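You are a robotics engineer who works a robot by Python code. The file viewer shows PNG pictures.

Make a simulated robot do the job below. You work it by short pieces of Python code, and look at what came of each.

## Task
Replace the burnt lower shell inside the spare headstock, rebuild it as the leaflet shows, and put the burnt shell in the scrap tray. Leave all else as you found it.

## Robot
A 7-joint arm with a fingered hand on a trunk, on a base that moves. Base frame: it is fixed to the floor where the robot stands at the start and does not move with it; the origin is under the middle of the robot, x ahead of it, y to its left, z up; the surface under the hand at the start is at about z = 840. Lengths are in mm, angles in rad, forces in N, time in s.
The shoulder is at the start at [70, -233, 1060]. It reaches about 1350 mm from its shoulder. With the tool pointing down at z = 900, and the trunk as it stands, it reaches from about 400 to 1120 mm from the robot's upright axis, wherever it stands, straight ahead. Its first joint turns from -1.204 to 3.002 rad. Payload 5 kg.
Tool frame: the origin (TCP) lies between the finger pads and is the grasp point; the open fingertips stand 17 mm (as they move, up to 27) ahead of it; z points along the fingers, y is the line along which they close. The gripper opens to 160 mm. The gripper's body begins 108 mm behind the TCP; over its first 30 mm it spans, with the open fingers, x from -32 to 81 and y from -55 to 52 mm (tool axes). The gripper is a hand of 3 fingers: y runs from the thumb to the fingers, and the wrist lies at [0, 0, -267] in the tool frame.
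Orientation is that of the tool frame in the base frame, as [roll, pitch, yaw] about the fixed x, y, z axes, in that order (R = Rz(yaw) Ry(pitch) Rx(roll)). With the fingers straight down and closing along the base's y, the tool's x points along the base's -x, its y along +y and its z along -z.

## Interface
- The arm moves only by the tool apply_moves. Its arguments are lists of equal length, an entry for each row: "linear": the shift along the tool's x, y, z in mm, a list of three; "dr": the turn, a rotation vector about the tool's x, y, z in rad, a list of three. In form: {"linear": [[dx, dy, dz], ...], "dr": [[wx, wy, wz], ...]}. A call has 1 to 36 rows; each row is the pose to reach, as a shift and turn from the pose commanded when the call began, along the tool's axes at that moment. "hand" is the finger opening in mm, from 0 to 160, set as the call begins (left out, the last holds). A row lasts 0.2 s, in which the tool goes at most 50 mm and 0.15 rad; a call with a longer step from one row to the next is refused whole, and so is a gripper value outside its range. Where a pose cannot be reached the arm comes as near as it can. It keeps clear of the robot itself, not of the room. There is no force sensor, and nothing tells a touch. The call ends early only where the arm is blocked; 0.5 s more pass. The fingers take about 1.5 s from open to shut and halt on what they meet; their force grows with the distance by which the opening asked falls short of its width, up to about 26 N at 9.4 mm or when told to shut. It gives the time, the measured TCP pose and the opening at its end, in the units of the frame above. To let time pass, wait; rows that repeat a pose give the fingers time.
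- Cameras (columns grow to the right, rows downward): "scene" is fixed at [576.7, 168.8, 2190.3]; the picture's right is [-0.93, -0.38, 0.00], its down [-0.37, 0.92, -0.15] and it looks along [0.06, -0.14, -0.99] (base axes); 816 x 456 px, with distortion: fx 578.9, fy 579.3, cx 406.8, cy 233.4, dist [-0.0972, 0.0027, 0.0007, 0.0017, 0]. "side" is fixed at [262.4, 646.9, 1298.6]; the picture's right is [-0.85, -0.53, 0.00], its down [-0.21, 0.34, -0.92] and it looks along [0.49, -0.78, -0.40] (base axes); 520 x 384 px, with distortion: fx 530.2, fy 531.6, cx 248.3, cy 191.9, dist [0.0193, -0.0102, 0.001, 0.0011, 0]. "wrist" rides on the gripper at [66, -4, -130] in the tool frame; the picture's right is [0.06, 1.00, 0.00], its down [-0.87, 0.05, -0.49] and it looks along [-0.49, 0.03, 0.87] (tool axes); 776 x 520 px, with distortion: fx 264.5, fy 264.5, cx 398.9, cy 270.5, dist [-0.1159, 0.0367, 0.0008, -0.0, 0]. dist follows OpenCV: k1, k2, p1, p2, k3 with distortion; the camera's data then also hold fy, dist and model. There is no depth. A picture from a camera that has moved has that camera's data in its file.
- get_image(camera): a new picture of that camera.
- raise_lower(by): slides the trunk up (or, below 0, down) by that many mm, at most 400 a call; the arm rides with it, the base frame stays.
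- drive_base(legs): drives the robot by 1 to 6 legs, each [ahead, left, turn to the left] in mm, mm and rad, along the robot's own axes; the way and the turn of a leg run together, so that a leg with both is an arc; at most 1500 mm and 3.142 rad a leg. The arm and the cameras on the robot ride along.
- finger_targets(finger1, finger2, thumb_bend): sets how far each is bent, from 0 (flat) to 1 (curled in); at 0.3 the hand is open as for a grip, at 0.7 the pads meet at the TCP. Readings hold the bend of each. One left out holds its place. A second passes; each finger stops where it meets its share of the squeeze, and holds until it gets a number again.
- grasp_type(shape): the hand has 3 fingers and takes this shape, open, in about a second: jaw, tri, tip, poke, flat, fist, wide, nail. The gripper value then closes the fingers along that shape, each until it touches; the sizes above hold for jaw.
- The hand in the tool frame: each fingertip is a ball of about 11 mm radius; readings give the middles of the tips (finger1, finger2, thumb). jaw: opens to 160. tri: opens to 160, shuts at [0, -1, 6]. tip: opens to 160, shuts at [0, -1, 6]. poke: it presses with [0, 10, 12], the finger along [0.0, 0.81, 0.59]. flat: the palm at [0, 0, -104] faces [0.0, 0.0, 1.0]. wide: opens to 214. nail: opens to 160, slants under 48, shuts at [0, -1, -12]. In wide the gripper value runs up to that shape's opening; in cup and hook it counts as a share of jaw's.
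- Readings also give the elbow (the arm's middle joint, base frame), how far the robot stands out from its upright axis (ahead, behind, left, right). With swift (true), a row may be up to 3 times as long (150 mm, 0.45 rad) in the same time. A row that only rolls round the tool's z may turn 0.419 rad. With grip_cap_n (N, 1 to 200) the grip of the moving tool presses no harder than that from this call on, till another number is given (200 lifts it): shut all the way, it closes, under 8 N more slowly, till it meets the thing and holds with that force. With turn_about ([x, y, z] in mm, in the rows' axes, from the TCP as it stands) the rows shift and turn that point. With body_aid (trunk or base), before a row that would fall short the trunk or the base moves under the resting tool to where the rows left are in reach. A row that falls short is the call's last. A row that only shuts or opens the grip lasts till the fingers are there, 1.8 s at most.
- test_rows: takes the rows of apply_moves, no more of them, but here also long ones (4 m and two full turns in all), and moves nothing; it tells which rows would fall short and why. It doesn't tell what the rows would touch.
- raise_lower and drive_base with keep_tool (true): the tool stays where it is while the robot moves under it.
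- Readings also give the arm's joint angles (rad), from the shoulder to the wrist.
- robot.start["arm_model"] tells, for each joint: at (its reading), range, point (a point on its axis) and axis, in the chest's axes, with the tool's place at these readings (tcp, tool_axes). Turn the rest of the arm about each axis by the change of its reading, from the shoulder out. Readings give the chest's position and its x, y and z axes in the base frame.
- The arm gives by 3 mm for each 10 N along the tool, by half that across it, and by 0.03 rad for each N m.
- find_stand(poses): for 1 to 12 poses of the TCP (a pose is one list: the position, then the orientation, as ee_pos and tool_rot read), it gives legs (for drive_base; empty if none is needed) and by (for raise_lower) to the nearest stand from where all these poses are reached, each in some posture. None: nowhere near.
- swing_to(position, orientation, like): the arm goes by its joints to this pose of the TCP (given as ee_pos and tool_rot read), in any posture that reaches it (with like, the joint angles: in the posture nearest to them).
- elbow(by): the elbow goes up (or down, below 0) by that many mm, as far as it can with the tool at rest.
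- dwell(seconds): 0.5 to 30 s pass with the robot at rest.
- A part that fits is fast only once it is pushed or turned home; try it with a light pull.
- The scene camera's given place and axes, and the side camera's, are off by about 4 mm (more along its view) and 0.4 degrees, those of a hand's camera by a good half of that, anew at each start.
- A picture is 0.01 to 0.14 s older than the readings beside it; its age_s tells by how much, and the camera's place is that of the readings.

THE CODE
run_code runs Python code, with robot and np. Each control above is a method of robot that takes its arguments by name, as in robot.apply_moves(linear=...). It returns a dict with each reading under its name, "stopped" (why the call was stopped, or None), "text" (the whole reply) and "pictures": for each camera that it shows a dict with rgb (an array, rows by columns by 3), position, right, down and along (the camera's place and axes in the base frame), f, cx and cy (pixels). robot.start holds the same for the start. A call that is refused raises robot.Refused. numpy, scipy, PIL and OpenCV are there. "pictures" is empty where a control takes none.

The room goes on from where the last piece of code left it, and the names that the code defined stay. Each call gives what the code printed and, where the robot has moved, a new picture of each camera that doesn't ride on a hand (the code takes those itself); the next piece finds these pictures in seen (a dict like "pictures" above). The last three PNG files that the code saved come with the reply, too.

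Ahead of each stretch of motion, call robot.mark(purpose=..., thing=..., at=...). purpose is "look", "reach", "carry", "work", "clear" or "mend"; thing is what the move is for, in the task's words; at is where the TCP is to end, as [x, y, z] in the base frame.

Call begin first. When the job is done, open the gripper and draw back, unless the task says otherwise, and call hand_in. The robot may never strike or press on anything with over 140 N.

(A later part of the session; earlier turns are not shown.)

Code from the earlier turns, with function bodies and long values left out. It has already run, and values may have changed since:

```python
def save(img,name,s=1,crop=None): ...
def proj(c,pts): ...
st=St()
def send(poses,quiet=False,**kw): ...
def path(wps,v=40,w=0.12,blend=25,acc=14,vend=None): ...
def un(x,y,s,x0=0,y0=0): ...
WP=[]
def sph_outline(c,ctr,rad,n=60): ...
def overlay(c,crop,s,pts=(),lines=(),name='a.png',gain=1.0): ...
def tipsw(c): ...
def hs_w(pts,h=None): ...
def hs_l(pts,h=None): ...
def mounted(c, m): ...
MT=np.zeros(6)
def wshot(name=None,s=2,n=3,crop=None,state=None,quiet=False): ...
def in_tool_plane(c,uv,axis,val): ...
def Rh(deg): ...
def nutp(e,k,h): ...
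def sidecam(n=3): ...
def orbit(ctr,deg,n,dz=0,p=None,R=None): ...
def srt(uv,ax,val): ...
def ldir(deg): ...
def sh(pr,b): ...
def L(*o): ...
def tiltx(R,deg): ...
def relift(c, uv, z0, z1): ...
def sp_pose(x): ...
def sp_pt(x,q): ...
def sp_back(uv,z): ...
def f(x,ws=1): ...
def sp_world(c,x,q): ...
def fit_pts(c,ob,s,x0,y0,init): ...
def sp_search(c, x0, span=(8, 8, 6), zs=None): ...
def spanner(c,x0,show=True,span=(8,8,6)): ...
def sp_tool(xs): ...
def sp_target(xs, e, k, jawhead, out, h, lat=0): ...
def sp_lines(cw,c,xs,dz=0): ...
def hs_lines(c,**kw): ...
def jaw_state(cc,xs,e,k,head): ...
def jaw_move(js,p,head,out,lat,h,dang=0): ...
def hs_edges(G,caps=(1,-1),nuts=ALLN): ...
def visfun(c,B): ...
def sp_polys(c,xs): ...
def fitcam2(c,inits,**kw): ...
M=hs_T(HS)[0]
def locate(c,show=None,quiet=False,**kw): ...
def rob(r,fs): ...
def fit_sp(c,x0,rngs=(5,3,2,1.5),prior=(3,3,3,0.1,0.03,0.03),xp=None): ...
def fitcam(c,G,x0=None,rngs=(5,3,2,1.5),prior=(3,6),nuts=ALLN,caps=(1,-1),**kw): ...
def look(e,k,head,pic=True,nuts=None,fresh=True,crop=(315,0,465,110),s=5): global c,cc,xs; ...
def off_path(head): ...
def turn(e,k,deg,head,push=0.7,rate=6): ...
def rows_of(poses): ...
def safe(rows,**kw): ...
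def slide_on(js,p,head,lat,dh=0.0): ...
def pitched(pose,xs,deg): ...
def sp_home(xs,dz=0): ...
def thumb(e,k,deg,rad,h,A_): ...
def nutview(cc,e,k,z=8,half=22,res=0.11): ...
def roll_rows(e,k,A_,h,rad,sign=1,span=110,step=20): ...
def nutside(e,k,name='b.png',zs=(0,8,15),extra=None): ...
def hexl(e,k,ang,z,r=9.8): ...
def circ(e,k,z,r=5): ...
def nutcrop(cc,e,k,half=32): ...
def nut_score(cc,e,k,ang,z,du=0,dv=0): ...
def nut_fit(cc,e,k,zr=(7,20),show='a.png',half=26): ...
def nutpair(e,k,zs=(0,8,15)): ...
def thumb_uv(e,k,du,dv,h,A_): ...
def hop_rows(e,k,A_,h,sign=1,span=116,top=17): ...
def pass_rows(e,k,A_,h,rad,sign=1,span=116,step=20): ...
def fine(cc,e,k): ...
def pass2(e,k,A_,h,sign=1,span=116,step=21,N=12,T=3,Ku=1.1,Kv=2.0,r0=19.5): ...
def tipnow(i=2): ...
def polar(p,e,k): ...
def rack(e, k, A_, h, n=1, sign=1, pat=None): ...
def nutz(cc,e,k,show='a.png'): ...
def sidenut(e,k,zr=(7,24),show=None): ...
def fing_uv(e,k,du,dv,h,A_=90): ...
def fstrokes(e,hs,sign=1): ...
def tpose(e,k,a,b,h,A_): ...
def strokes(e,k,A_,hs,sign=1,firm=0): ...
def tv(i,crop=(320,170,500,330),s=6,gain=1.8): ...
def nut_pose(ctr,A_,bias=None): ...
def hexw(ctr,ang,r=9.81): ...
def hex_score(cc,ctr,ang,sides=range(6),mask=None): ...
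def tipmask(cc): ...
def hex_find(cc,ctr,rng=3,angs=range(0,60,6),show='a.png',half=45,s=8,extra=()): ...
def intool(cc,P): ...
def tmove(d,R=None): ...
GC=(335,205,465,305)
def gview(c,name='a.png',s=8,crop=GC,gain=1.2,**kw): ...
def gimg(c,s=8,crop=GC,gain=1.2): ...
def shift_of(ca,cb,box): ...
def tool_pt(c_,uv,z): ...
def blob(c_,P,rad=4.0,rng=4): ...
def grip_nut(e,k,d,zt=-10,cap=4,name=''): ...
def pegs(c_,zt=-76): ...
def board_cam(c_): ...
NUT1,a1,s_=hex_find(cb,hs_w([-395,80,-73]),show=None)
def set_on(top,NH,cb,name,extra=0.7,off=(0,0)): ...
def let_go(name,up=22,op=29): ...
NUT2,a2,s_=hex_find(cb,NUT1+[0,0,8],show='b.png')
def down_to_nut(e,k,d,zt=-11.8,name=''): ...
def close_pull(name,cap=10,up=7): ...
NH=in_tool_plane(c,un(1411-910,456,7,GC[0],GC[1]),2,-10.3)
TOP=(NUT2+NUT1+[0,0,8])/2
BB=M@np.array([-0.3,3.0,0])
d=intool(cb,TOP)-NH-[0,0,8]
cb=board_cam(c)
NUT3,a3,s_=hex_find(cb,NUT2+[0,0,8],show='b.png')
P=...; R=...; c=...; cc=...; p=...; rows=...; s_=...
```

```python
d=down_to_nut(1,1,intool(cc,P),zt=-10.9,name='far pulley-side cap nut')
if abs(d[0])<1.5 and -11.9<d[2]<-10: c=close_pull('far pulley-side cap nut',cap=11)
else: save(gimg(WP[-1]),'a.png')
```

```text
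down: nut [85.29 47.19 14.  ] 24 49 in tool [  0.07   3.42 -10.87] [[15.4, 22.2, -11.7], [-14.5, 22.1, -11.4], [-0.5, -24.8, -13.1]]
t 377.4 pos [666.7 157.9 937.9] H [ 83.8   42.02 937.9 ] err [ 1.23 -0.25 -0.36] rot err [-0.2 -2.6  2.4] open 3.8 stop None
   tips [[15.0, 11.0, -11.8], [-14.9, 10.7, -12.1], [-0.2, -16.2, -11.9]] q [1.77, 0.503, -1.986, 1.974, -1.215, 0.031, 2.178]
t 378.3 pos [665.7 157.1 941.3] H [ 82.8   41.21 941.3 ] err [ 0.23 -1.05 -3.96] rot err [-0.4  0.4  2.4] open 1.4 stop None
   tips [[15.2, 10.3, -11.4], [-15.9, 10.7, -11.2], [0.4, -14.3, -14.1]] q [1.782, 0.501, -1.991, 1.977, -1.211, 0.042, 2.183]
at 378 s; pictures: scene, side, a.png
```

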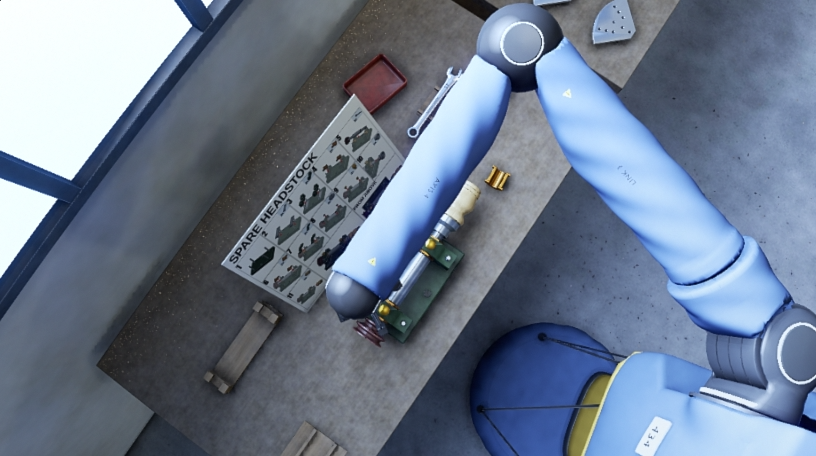

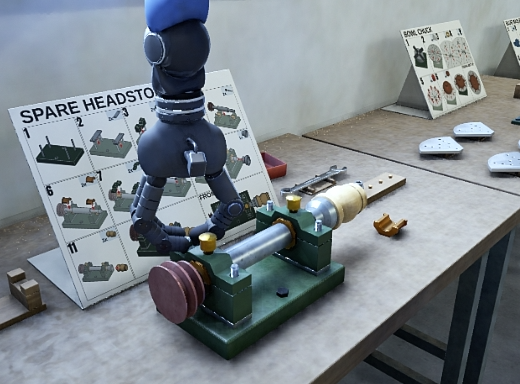

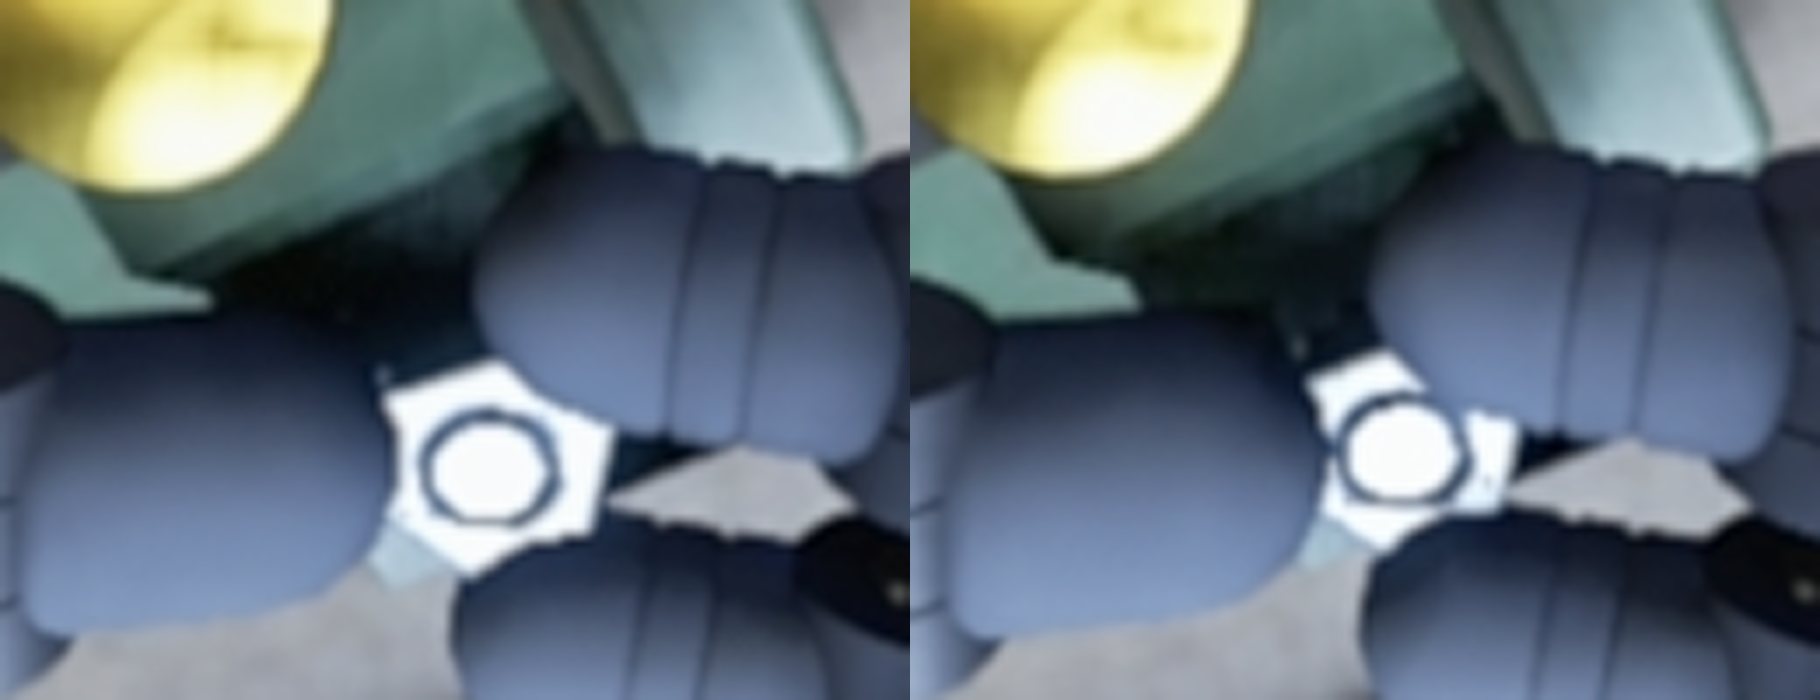

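```python
c_prev=locate(c,quiet=True)
ctr=st.p+st.R@np.array([0,3.5,0])
robot.mark(purpose='work',thing='far pulley-side cap nut',at=list(map(float,st.p)))
send(orbit(ctr,18,3))
c=wshot(n=4,quiet=True);cc=locate(c,quiet=True);print(hs_l(c_prev['tcp']),hs_l(cc['tcp']))
save(np.hstack([gimg(c_prev,7),gimg(c,7)]),'a.png')
save(np.hstack([nutview(q,1,1,14,22,0.08) for q in(c_prev,cc)]),'b.png')
```

```text
t 379.3 pos [667.6 157.1 941.3] H [ 83.21  43.07 941.3 ] err [ 1.22 -0.45 -3.96] rot err [ 1.  -1.6  4.3] open 0.0 stop None
   tips [[15.2, 10.3, -11.4], [-15.0, 9.9, -10.9], [-0.4, -14.3, -13.9]] q [1.798, 0.496, -2.018, 1.976, -1.185, 0.047, 1.868]
[82.45 45.01  6.27] [82.35 46.77  7.42]
at 379 s; pictures: scene, side, a.png, b.png
```

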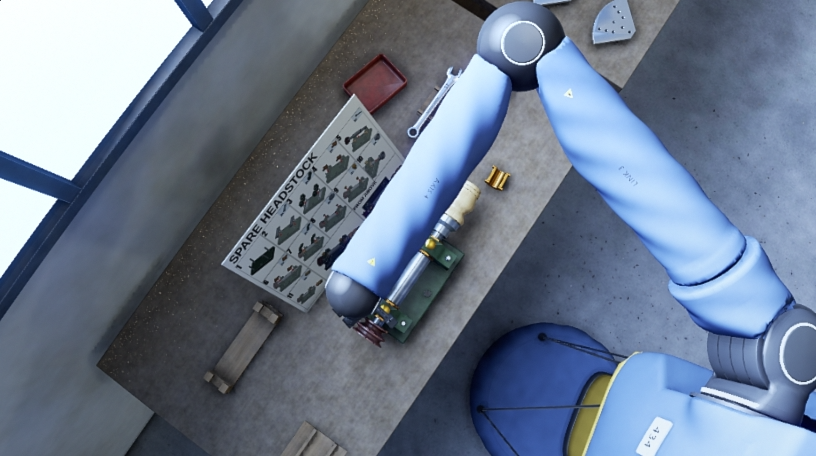

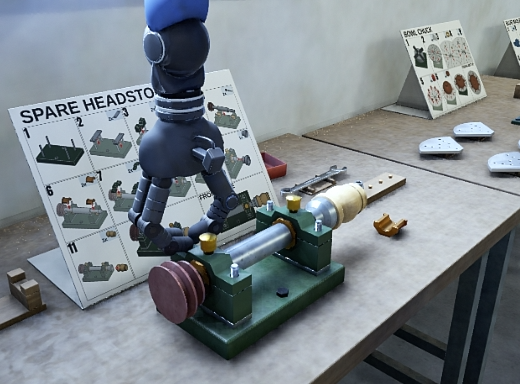

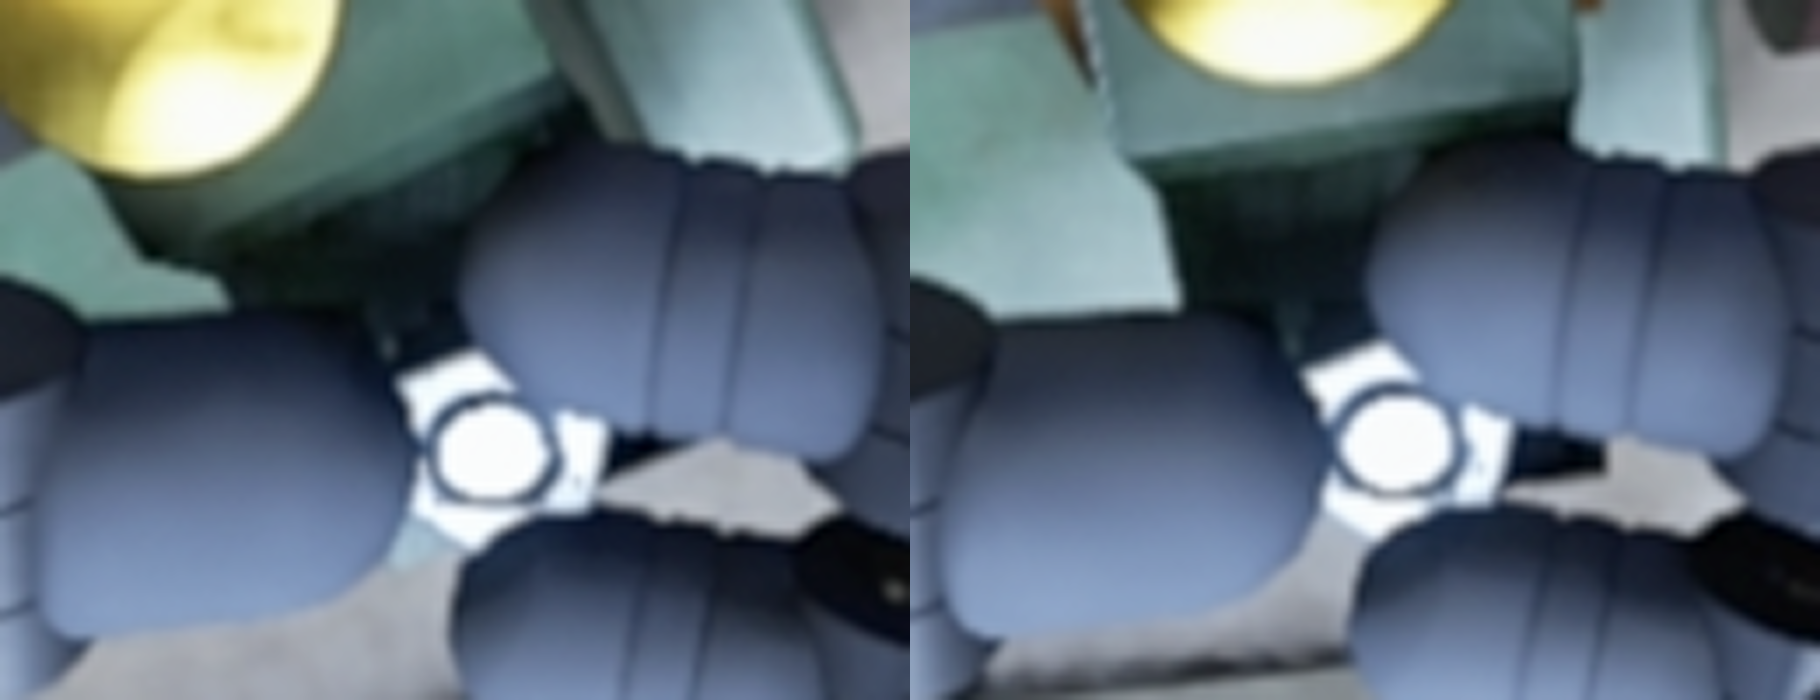

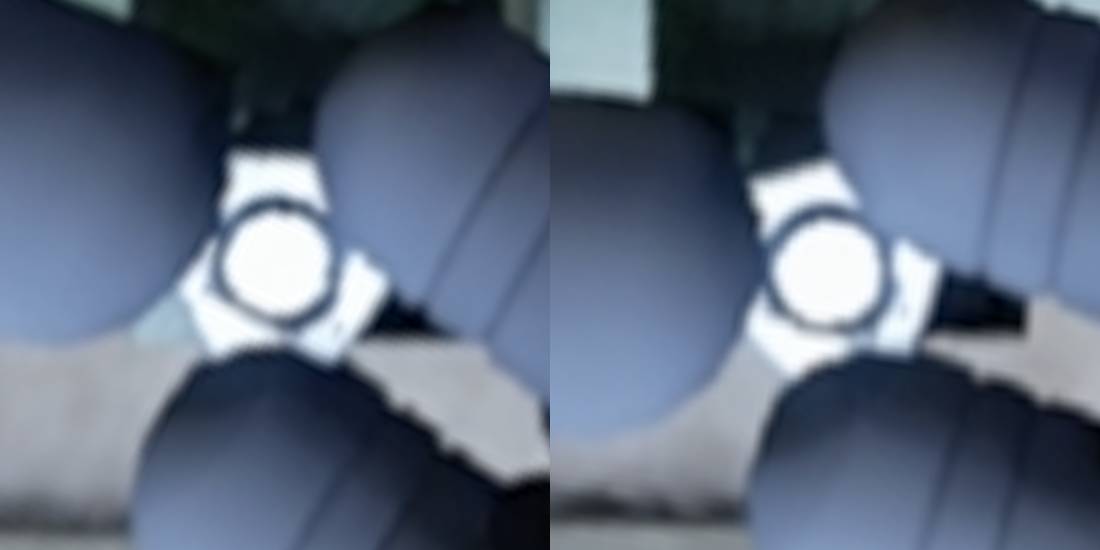

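```python
def heading(R=None):
    y=(st.R if R is None else R)[:,1];return np.degrees(np.arctan2(-(y@M[:,1]),y@M[:,0]))
ctr=st.p+st.R@np.array([0,3.5,0])
robot.mark(purpose='work',thing='far pulley-side cap nut',at=list(map(float,st.p)))
send(orbit(ctr,6,1),quiet=True)
c=wshot(n=3,quiet=True);im0=gimg(c,6);print(heading(),np.array(st.last['ee_pos'])-st.p)
o=orbit(ctr,-27,3,dz=-7)
send([(st.p-[0,0,2],st.R),(st.p-[0,0,3],st.R)]+[(q-[0,0,3*(1-(i+1)/3)],r_) for i,(q,r_) in enumerate(o)],hand=17,quiet=True)
c=wshot(n=4,quiet=True);cc=locate(c,quiet=True)
P,a,s_=hex_find(cc,nutp(1,1,14),show=None);d=intool(cc,P);print('down: nut',hs_l(P),round(a),round(s_),'in tool',d,st.last['fingertips'],hs_l(cc['tcp']),heading())
save(np.hstack([im0,gimg(c,6)]),'a.png')
```

```text
-6.000000000000004 [ 1.08 -0.42 -3.86]
down: nut [84.95 47.69 14.  ] 51 52 in tool [  0.3    3.31 -12.14] [[14.4, 19.2, -11.0], [-14.6, 18.4, -10.5], [0.0, -19.9, -12.7]] [81.98 46.06  1.88] -33.00000000000001
at 382 s; pictures: scene, side, a.png
```

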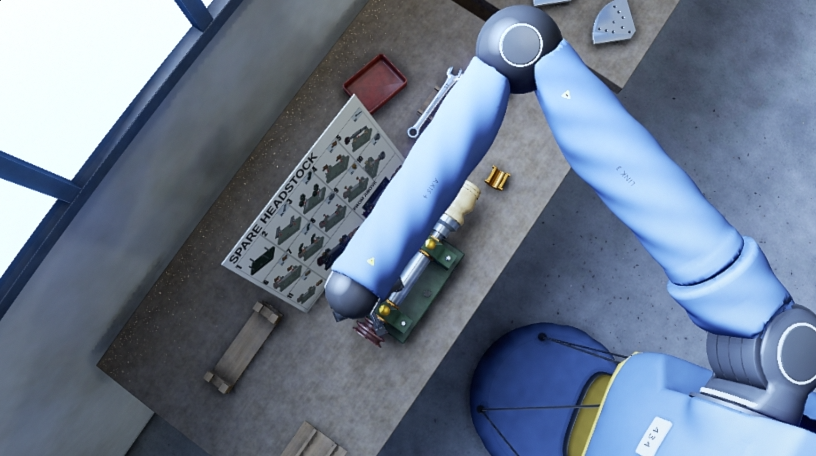

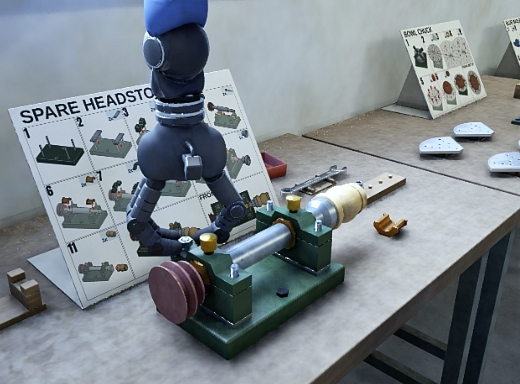

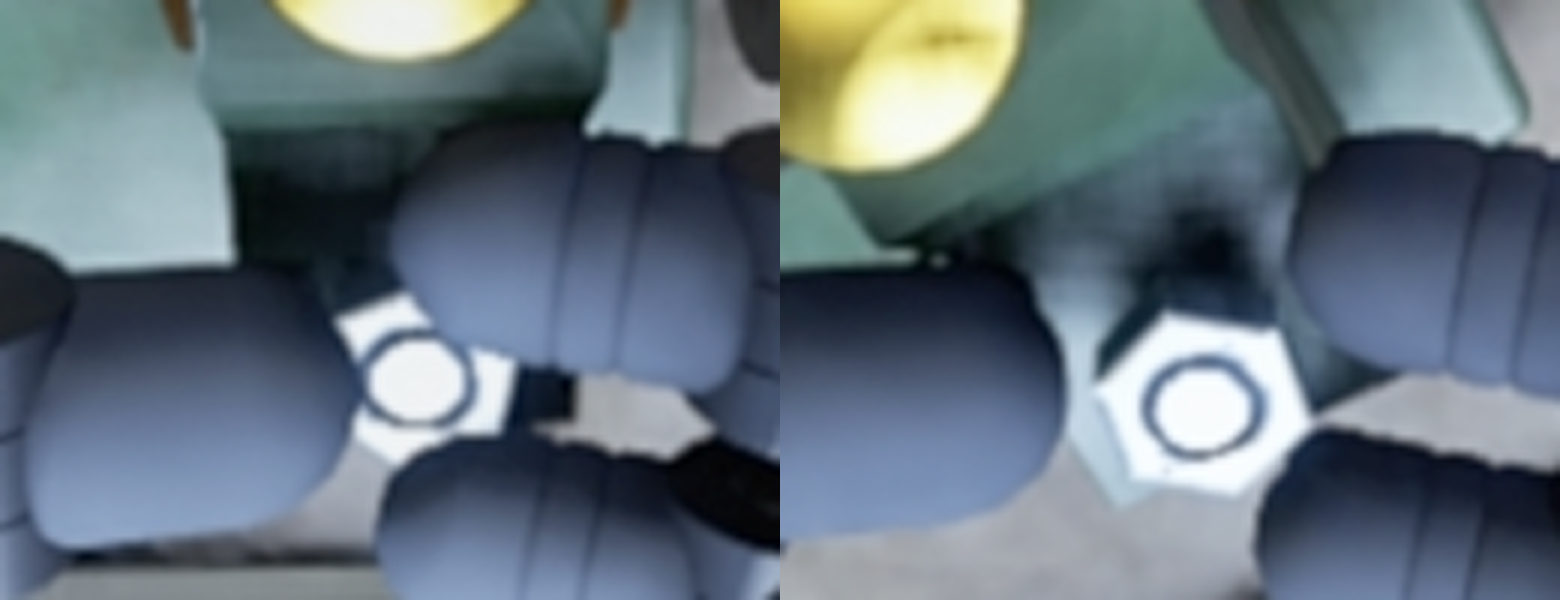

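```python
r=send([tmove([0,0,-1.5])]*3,hand=0,grip_cap_n=9)
c0=wshot(n=3,quiet=True);t=np.array(r['fingertips'])
if max(t[0,1],t[1,1])<17.5:
    ctr=st.p+st.R@np.array([0,3.5,0])
    send(orbit(ctr,24,4,dz=3.5))
c=wshot(n=3,quiet=True);cc=locate(c,quiet=True);print(hs_l(cc['tcp']))
save(np.hstack([gimg(c0,7),gimg(c,7)]),'a.png')
save(np.hstack([nutview(q,1,1,14,22,0.08) for q in(locate(c0,quiet=True),cc)]),'b.png')
```

```text
t 383.2 pos [666.1 156.7 937.8] H [ 82.5   41.69 937.8 ] err [ 0.77 -1.58 -1.96] rot err [-2.5  4.   3.8] open 6.6 stop None
   tips [[15.0, 13.6, -12.1], [-14.5, 12.5, -12.4], [0.2, -16.1, -12.8]] q [1.773, 0.501, -1.988, 1.972, -1.213, 0.04, 2.229]
t 384.4 pos [667.3 156.  940.7] H [ 82.07  43.02 940.7 ] err [ 0.75 -1.48 -2.56] rot err [-0.2  1.1  5.9] open 2.3 stop None
   tips [[14.9, 9.7, -11.9], [-14.4, 10.8, -10.8], [-0.2, -15.8, -12.9]] q [1.799, 0.492, -2.019, 1.976, -1.187, 0.052, 1.813]
[81.88 47.52  6.02]
at 384 s; pictures: scene, side, a.png, b.png
```

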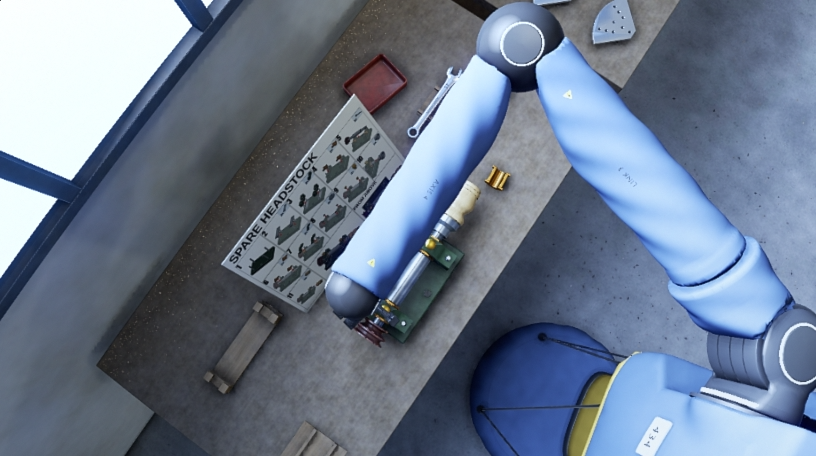

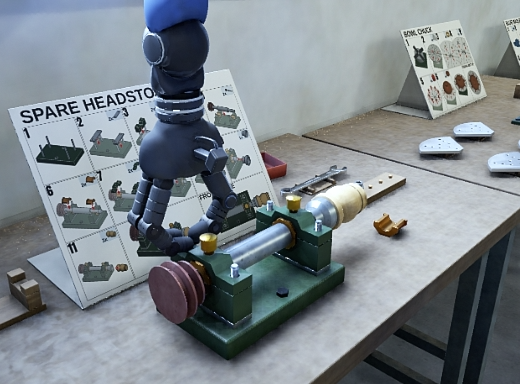

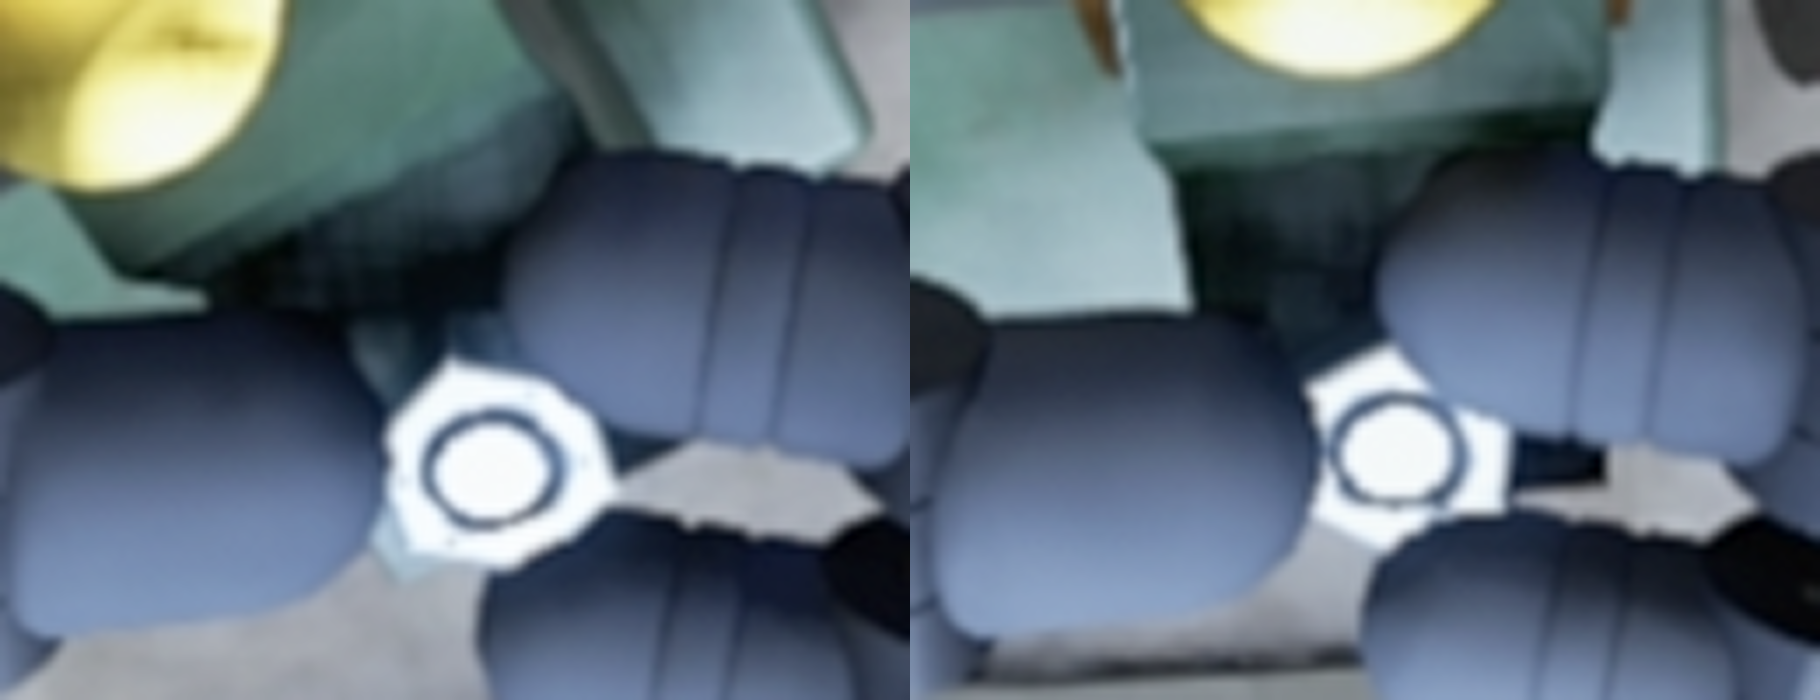

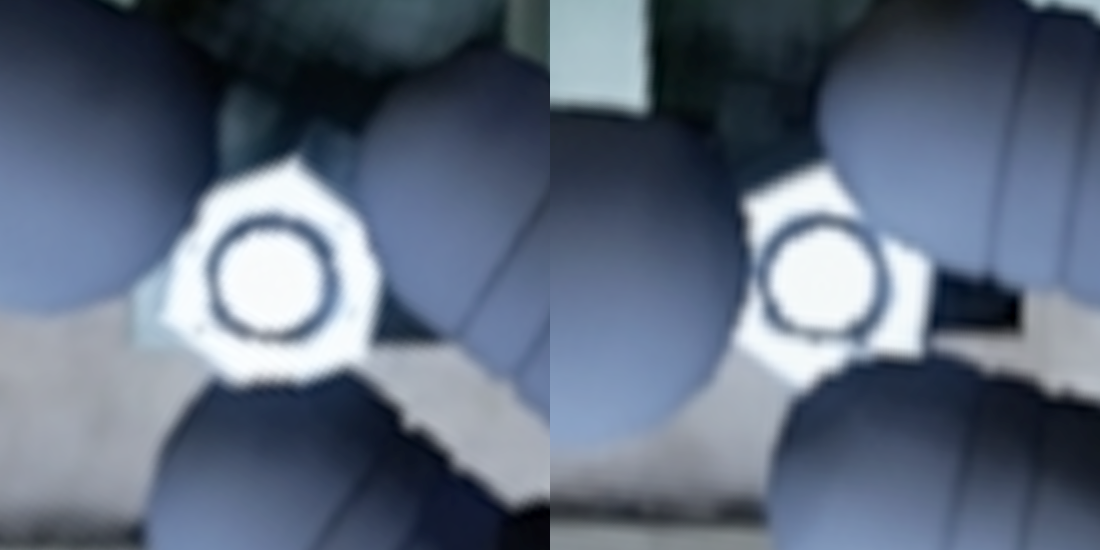

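```python
c0=c
send([tmove([0,0,-2]),tmove([0,0,-4.2])],grip_cap_n=11)
c=wshot(n=3,quiet=True);cc=locate(c,quiet=True);print(hs_l(cc['tcp']))
save(np.hstack([gimg(c0,7),gimg(c,7)]),'a.png')
```

```text
t 385.2 pos [667.3 155.9 942.8] H [ 81.98  43.04 942.8 ] err [ 0.75 -1.58 -4.66] rot err [-2.3  4.1  1.9] open 0.8 stop None
   tips [[14.8, 11.0, -11.1], [-14.7, 11.2, -10.1], [0.9, -12.9, -14.4]] q [1.803, 0.496, -2.018, 1.977, -1.19, 0.056, 1.819]
[80.91 47.29  7.41]
at 385 s; pictures: scene, side, a.png
```

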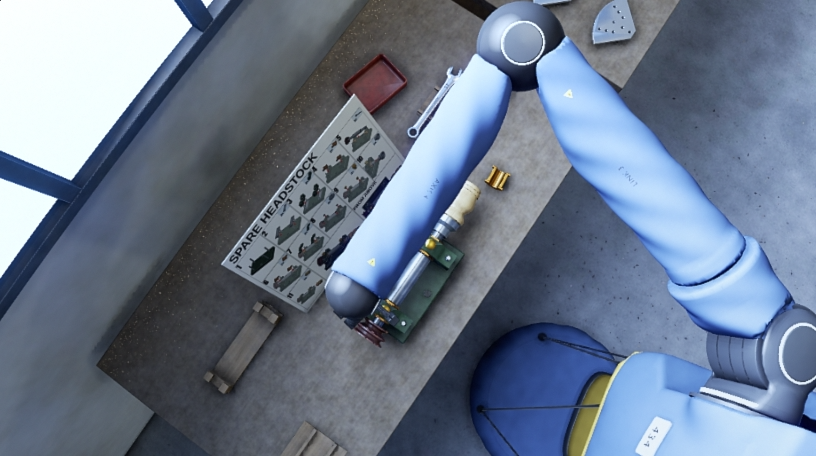

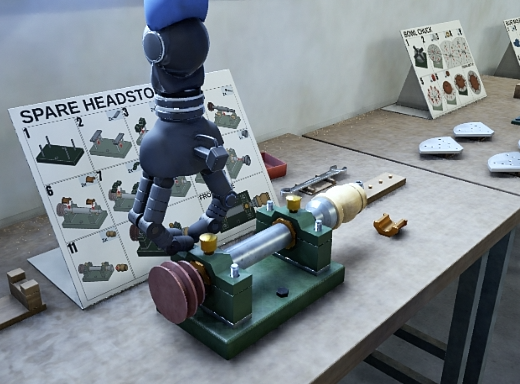

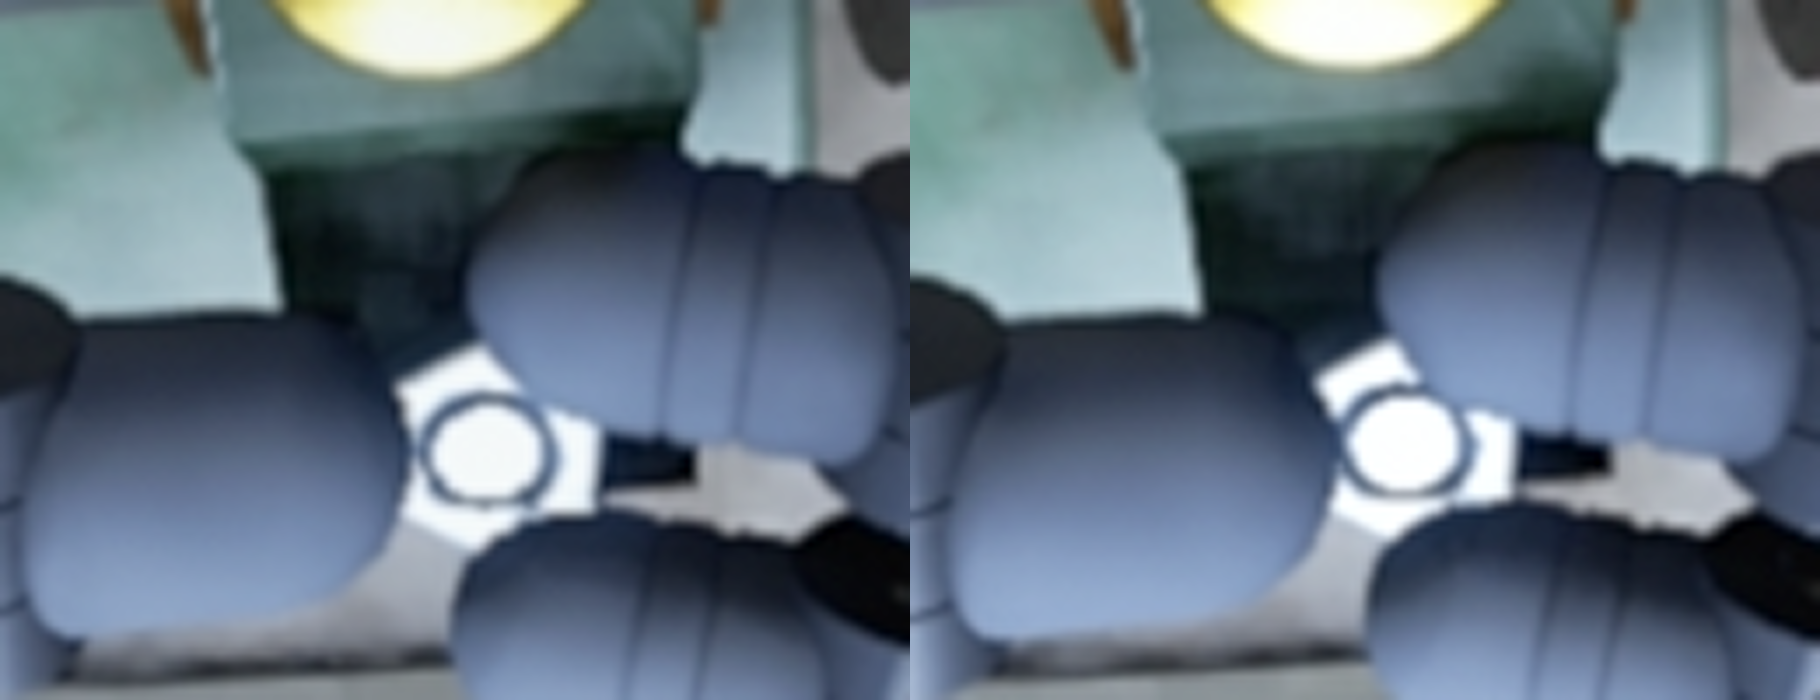

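```python
THF=np.array([0,-31.5,-13.0])
cc=locate(mounted(WP[-2],MT),quiet=True);B2=M@np.array([0.3,1.6,0])+[0,0,-0.8]
def fthumb(e,k,deg,rad,h,A_): R=Rh(A_);return nutp(e,k,h)+ldir(deg)*rad-R@THF-B2,R
rows=[(st.p-[0,0,2],st.R),(st.p-[0,0,4],st.R),(st.p-[0,0,4],st.R),(st.p-[0,0,5],Rh(-17)),fthumb(1,1,156,28,17,-24),fthumb(1,1,154,23,16.3,-30)]
rows+=[fthumb(1,1,a,r_,16,-30) for a,r_ in[(152,15),(167,14.5),(182,15),(197,15),(212,15.5),(227,16),(240,16.5),(232,25),(205,29),(175,30)]]
robot.mark(purpose='work',thing='far pulley-side cap nut',at=list(map(float,rows[-1][0])))
for a,b in zip([(st.p,st.R)]+rows[:-1],rows): assert np.linalg.norm(a[0]-b[0])<50
safe(rows,hand=40,grip_cap_n=200)
c=wshot(n=4,quiet=True);cc=locate(c,quiet=True)
P,a,s_=hex_find(cc,nutp(1,1,14));d=intool(cc,P);print('nut',hs_l(P),round(a),round(s_),'in tool',d,hs_l(cc['tcp']),sidenut(1,1,zr=(10,18)))
```

```text
t 388.8 pos [684.3 147.2 932.6] H [ 77.2   61.53 932.6 ] err [ 4.28 -7.38 -6.25] rot err [-3.5 -7.7  0.4] open 35.1 stop None
   tips [[15.4, 30.3, -11.2], [-14.9, 30.6, -12.1], [-0.4, -20.9, -17.1]] q [1.775, 0.504, -2.0, 1.943, -1.208, 0.037, 2.145]
nut [83.88 48.33 14.  ] 53 49 in tool [ 20.19  -1.06 -15.94] [74.63 66.3  -1.96] (np.float64(52.8), np.float64(14.1), np.float64(72.5))
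at 389 s; pictures: scene, side, a.png
```

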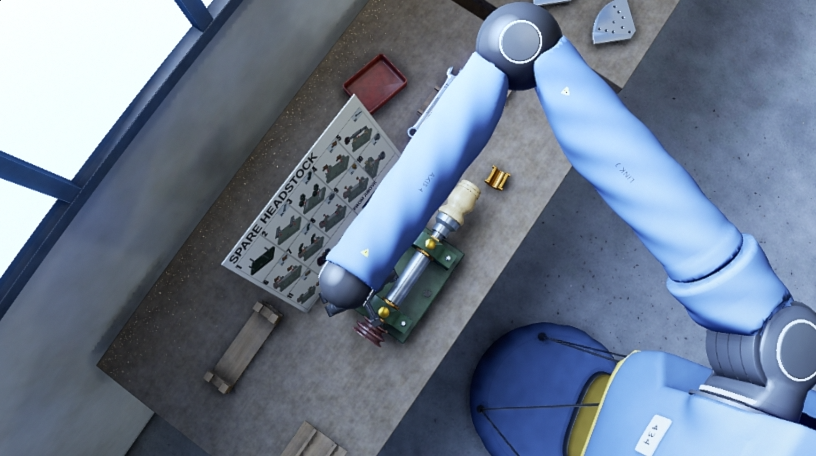

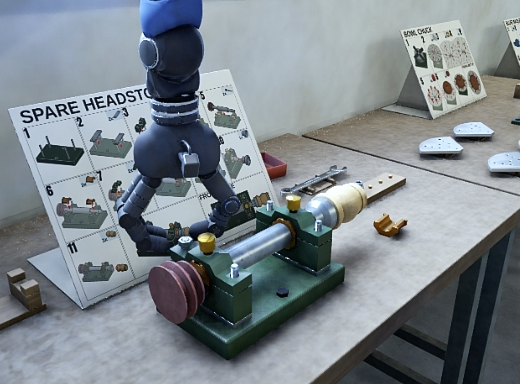

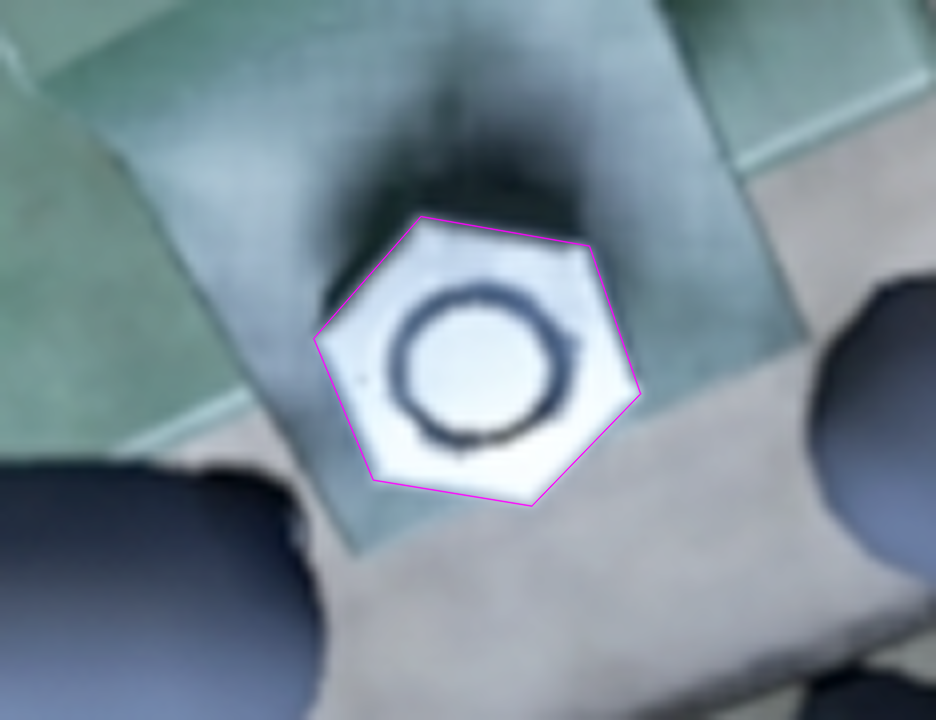

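```python
print(st.last['text']);print(hs_l(st.p),[hs_l(t) for t in tipsw(cc)])
c=wshot('a.png',s=2,n=4)
s_=sidecam(8);save((255*(s_['rgb']/255.)**0.6).astype(np.uint8),'b.png',7,(100,130,260,300))
```

```text
t: 388.8
ee_pos: [684.3, 147.2, 932.6]
tool_rot: [3.139, 0.008, 2.402]
opening: 35.1
shape: nail
bend: [0.64, 0.64, 0.55]
fingertips: [[15.4, 30.3, -11.2], [-14.9, 30.6, -12.1], [-0.4, -20.9, -17.1]]
joint angles: [1.775, 0.504, -2.0, 1.943, -1.208, 0.037, 2.145]
elbow: [560.3, -224.5, 1453.2]
joints allow a turn about the tool's z of: [0.873, -5.236]
trunk travel left (down, up): [-754.0, 186.0]
robot x, y, heading: [-10.5, 250.3, 0.001]
stands out: [775.0, 280.0, 280.0, 573.0]
chest position: [0.0, 241.3, 1363.6]
chest axes: [[1.0, -0.0015, -0.0065], [0.0015, 1.0, 0.0056], [0.0065, -0.0056, 1.0]]
[81.99 59.54  3.8 ] [array([108.56,  68.26,   9.25]), array([93.56, 94.59, 10.13]), array([56.37, 56.13, 15.15])]
pic 129 tcp local [75.01 65.48 -0.53] off cmd [-6.99  5.94 -4.33] rot [-3.2 -3.6  0.8]
at 389 s; pictures: a.png, b.png
```

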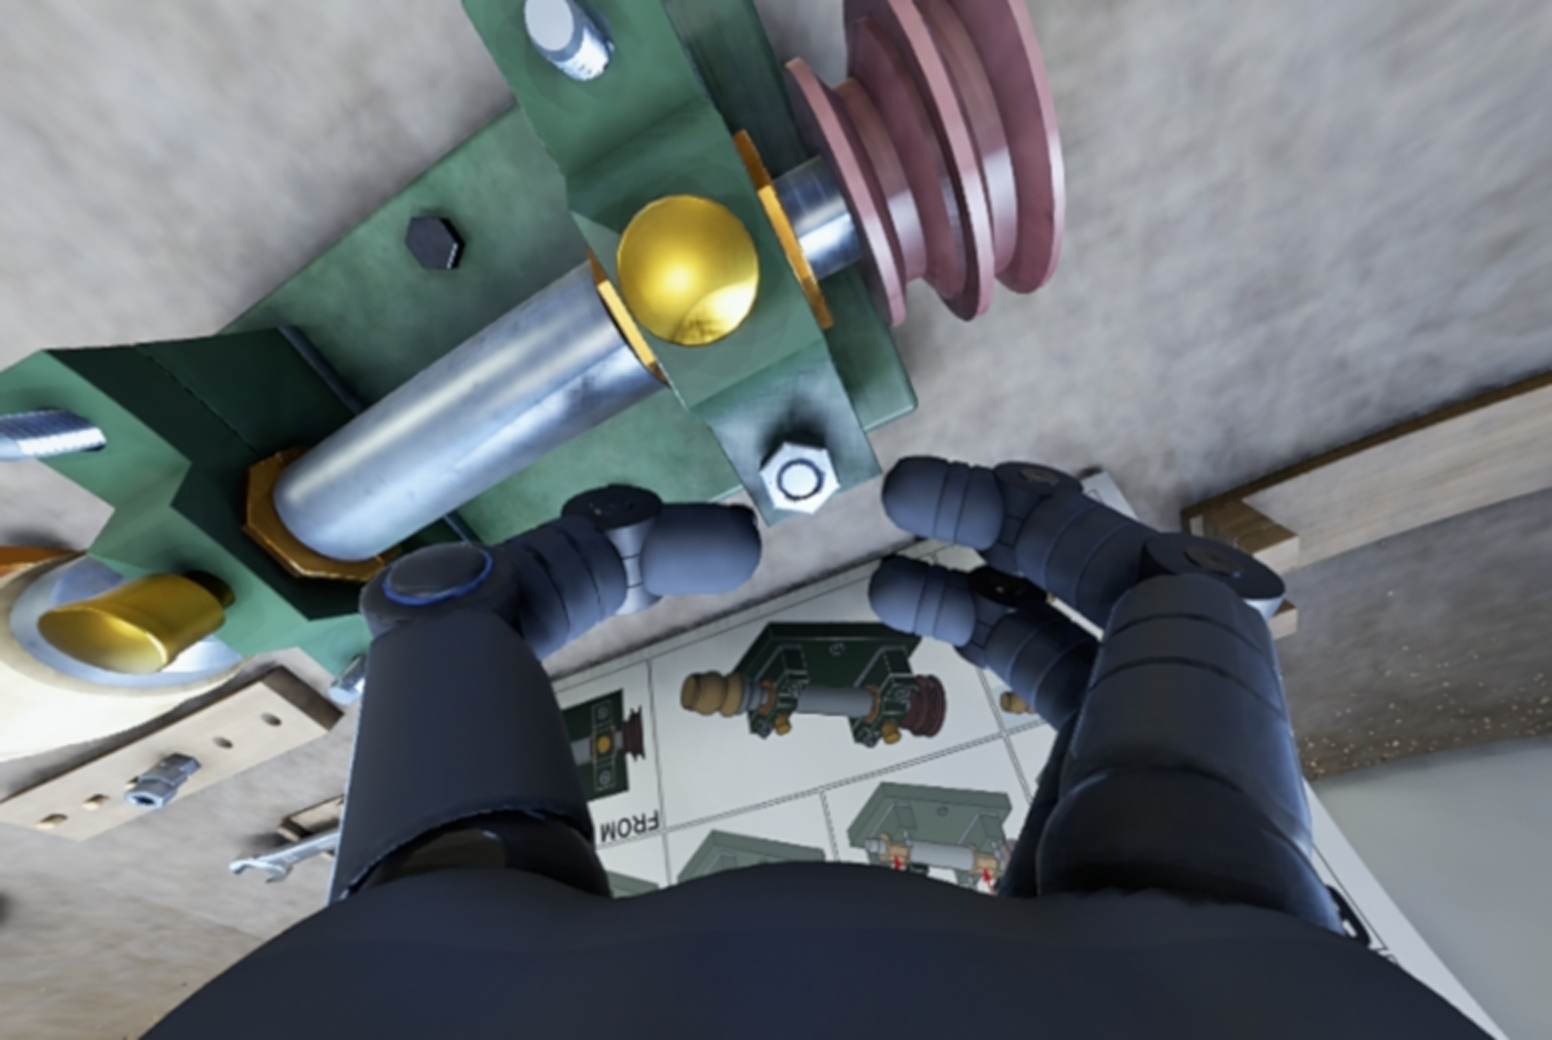

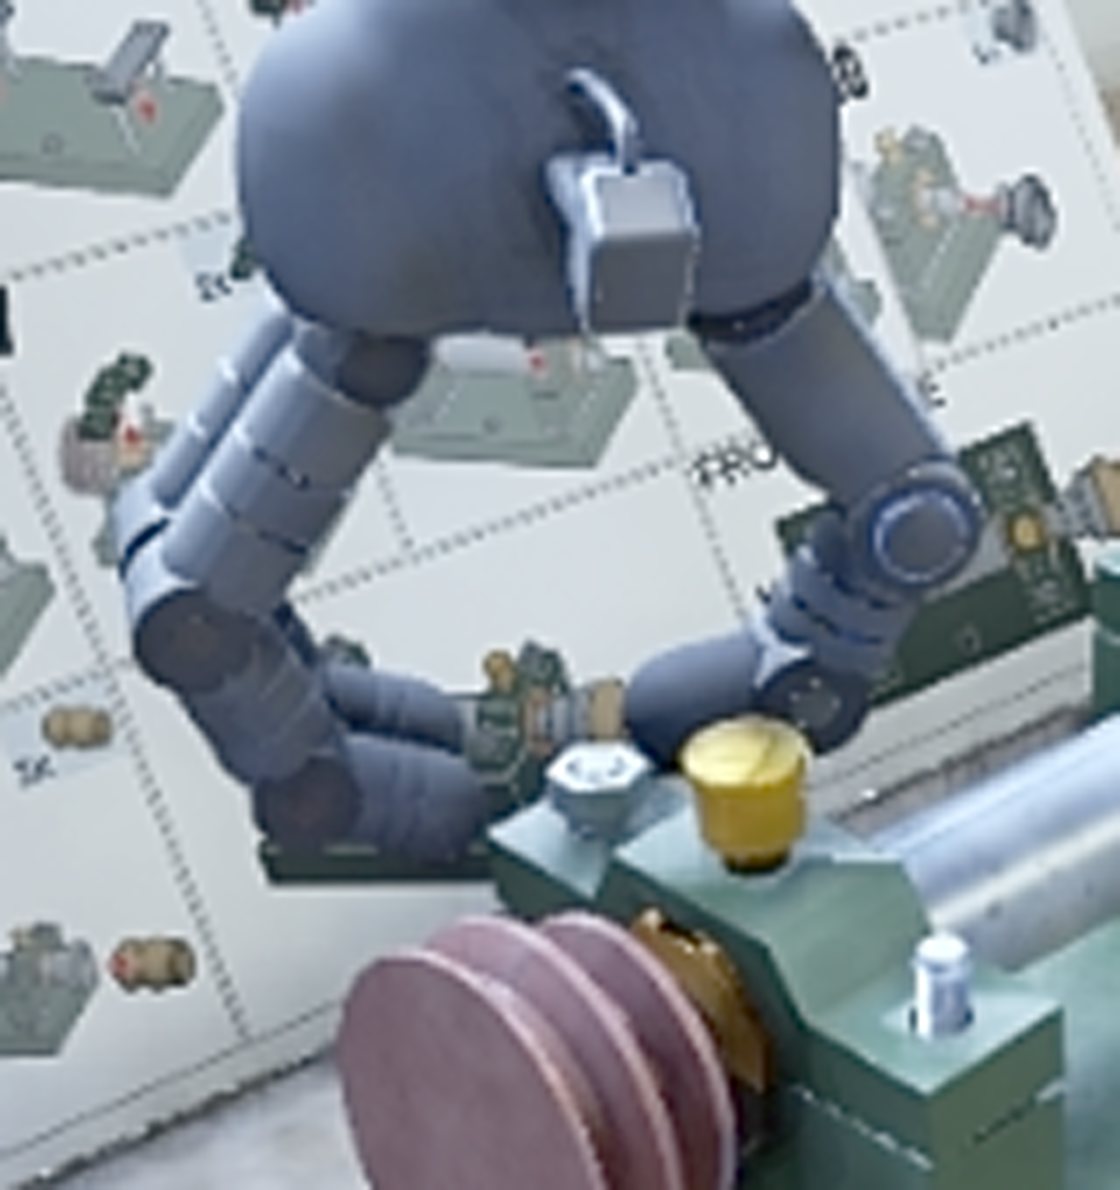

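```python
for p,R,r in st.log[-12:]:
    print(r['t'],r['robot x, y, heading'],r['chest position'],r['chest axes'][2],r['trunk travel left (down, up)'],np.round(M.T@(np.array(r['ee_pos'])-p),1),r['joint angles'])
overlay(cc,(350,200,500,320),8,lines=hs_lines(cc,nuts=())+[sph_outline(cc,t,r) for t,r in zip(tipsw(cc),(10,10,12))],name='a.png',gain=1.8)
```

```text
370.9 [-10.8, 250.3, 0.001] [-6.1, 241.0, 1362.8] [0.0031, -0.0059, 1.0] [-754.0, 186.0] [2.6 1.  0.4] [1.822, 1.285, -2.135, 1.909, -1.239, -0.045, -0.237]
374.6 [-10.8, 250.4, 0.001] [-2.6, 243.6, 1362.4] [0.0047, -0.0034, 1.0] [-754.0, 186.0] [ 0.   0.3 -0.8] [1.81, 0.51, -1.974, 1.993, -1.23, 0.07, 2.19]
375.7 [-10.8, 250.3, 0.001] [-2.4, 243.9, 1362.4] [0.0048, -0.0032, 1.0] [-754.0, 186.0] [ 0.1  1.3 -0.2] [1.77, 0.503, -1.986, 1.974, -1.215, 0.031, 2.176]
377.4 [-10.8, 250.3, 0.001] [-2.4, 243.9, 1362.4] [0.0048, -0.0032, 1.0] [-754.0, 186.0] [ 0.   1.3 -0.4] [1.77, 0.503, -1.986, 1.974, -1.215, 0.031, 2.178]
378.3 [-10.8, 250.3, 0.001] [-2.9, 243.7, 1361.6] [0.0052, -0.0034, 1.0] [-754.0, 186.0] [-1.   0.5 -4. ] [1.782, 0.501, -1.991, 1.977, -1.211, 0.042, 2.183]
379.3 [-10.9, 250.3, 0.001] [-2.2, 244.6, 1365.6] [0.0049, -0.0033, 1.0] [-754.0, 186.0] [-0.2  1.3 -4. ] [1.798, 0.496, -2.018, 1.976, -1.185, 0.047, 1.868]
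379.8 [-10.8, 250.3, 0.001] [-2.4, 243.4, 1365.1] [0.0052, -0.0038, 1.0] [-754.0, 186.0] [-0.2  1.1 -3.9] [1.801, 0.49, -2.023, 1.976, -1.185, 0.049, 1.77]
382.0 [-10.8, 250.3, 0.001] [-1.7, 243.3, 1362.5] [0.0049, -0.0033, 1.0] [-754.0, 186.0] [-0.4  0.3 -2.3] [1.773, 0.501, -1.99, 1.97, -1.213, 0.04, 2.229]
383.2 [-10.8, 250.4, 0.001] [-1.8, 243.5, 1362.5] [0.0048, -0.0032, 1.0] [-754.0, 186.0] [-1.4  1.1 -2. ] [1.773, 0.501, -1.988, 1.972, -1.213, 0.04, 2.229]
384.4 [-10.8, 250.3, 0.001] [-2.4, 243.2, 1363.6] [0.0049, -0.0035, 1.0] [-754.0, 186.0] [-1.3  1.1 -2.6] [1.799, 0.492, -2.019, 1.976, -1.187, 0.052, 1.813]
385.2 [-10.8, 250.4, 0.001] [-1.6, 244.1, 1363.7] [0.0055, -0.0035, 1.0] [-754.0, 186.0] [-1.4  1.1 -4.7] [1.803, 0.496, -2.018, 1.977, -1.19, 0.056, 1.819]
388.8 [-10.5, 250.3, 0.001] [0.0, 241.3, 1363.6] [0.0065, -0.0056, 1.0] [-754.0, 186.0] [-6.3  5.8 -6.2] [1.775, 0.504, -2.0, 1.943, -1.208, 0.037, 2.145]
at 389 s; pictures: a.png
```

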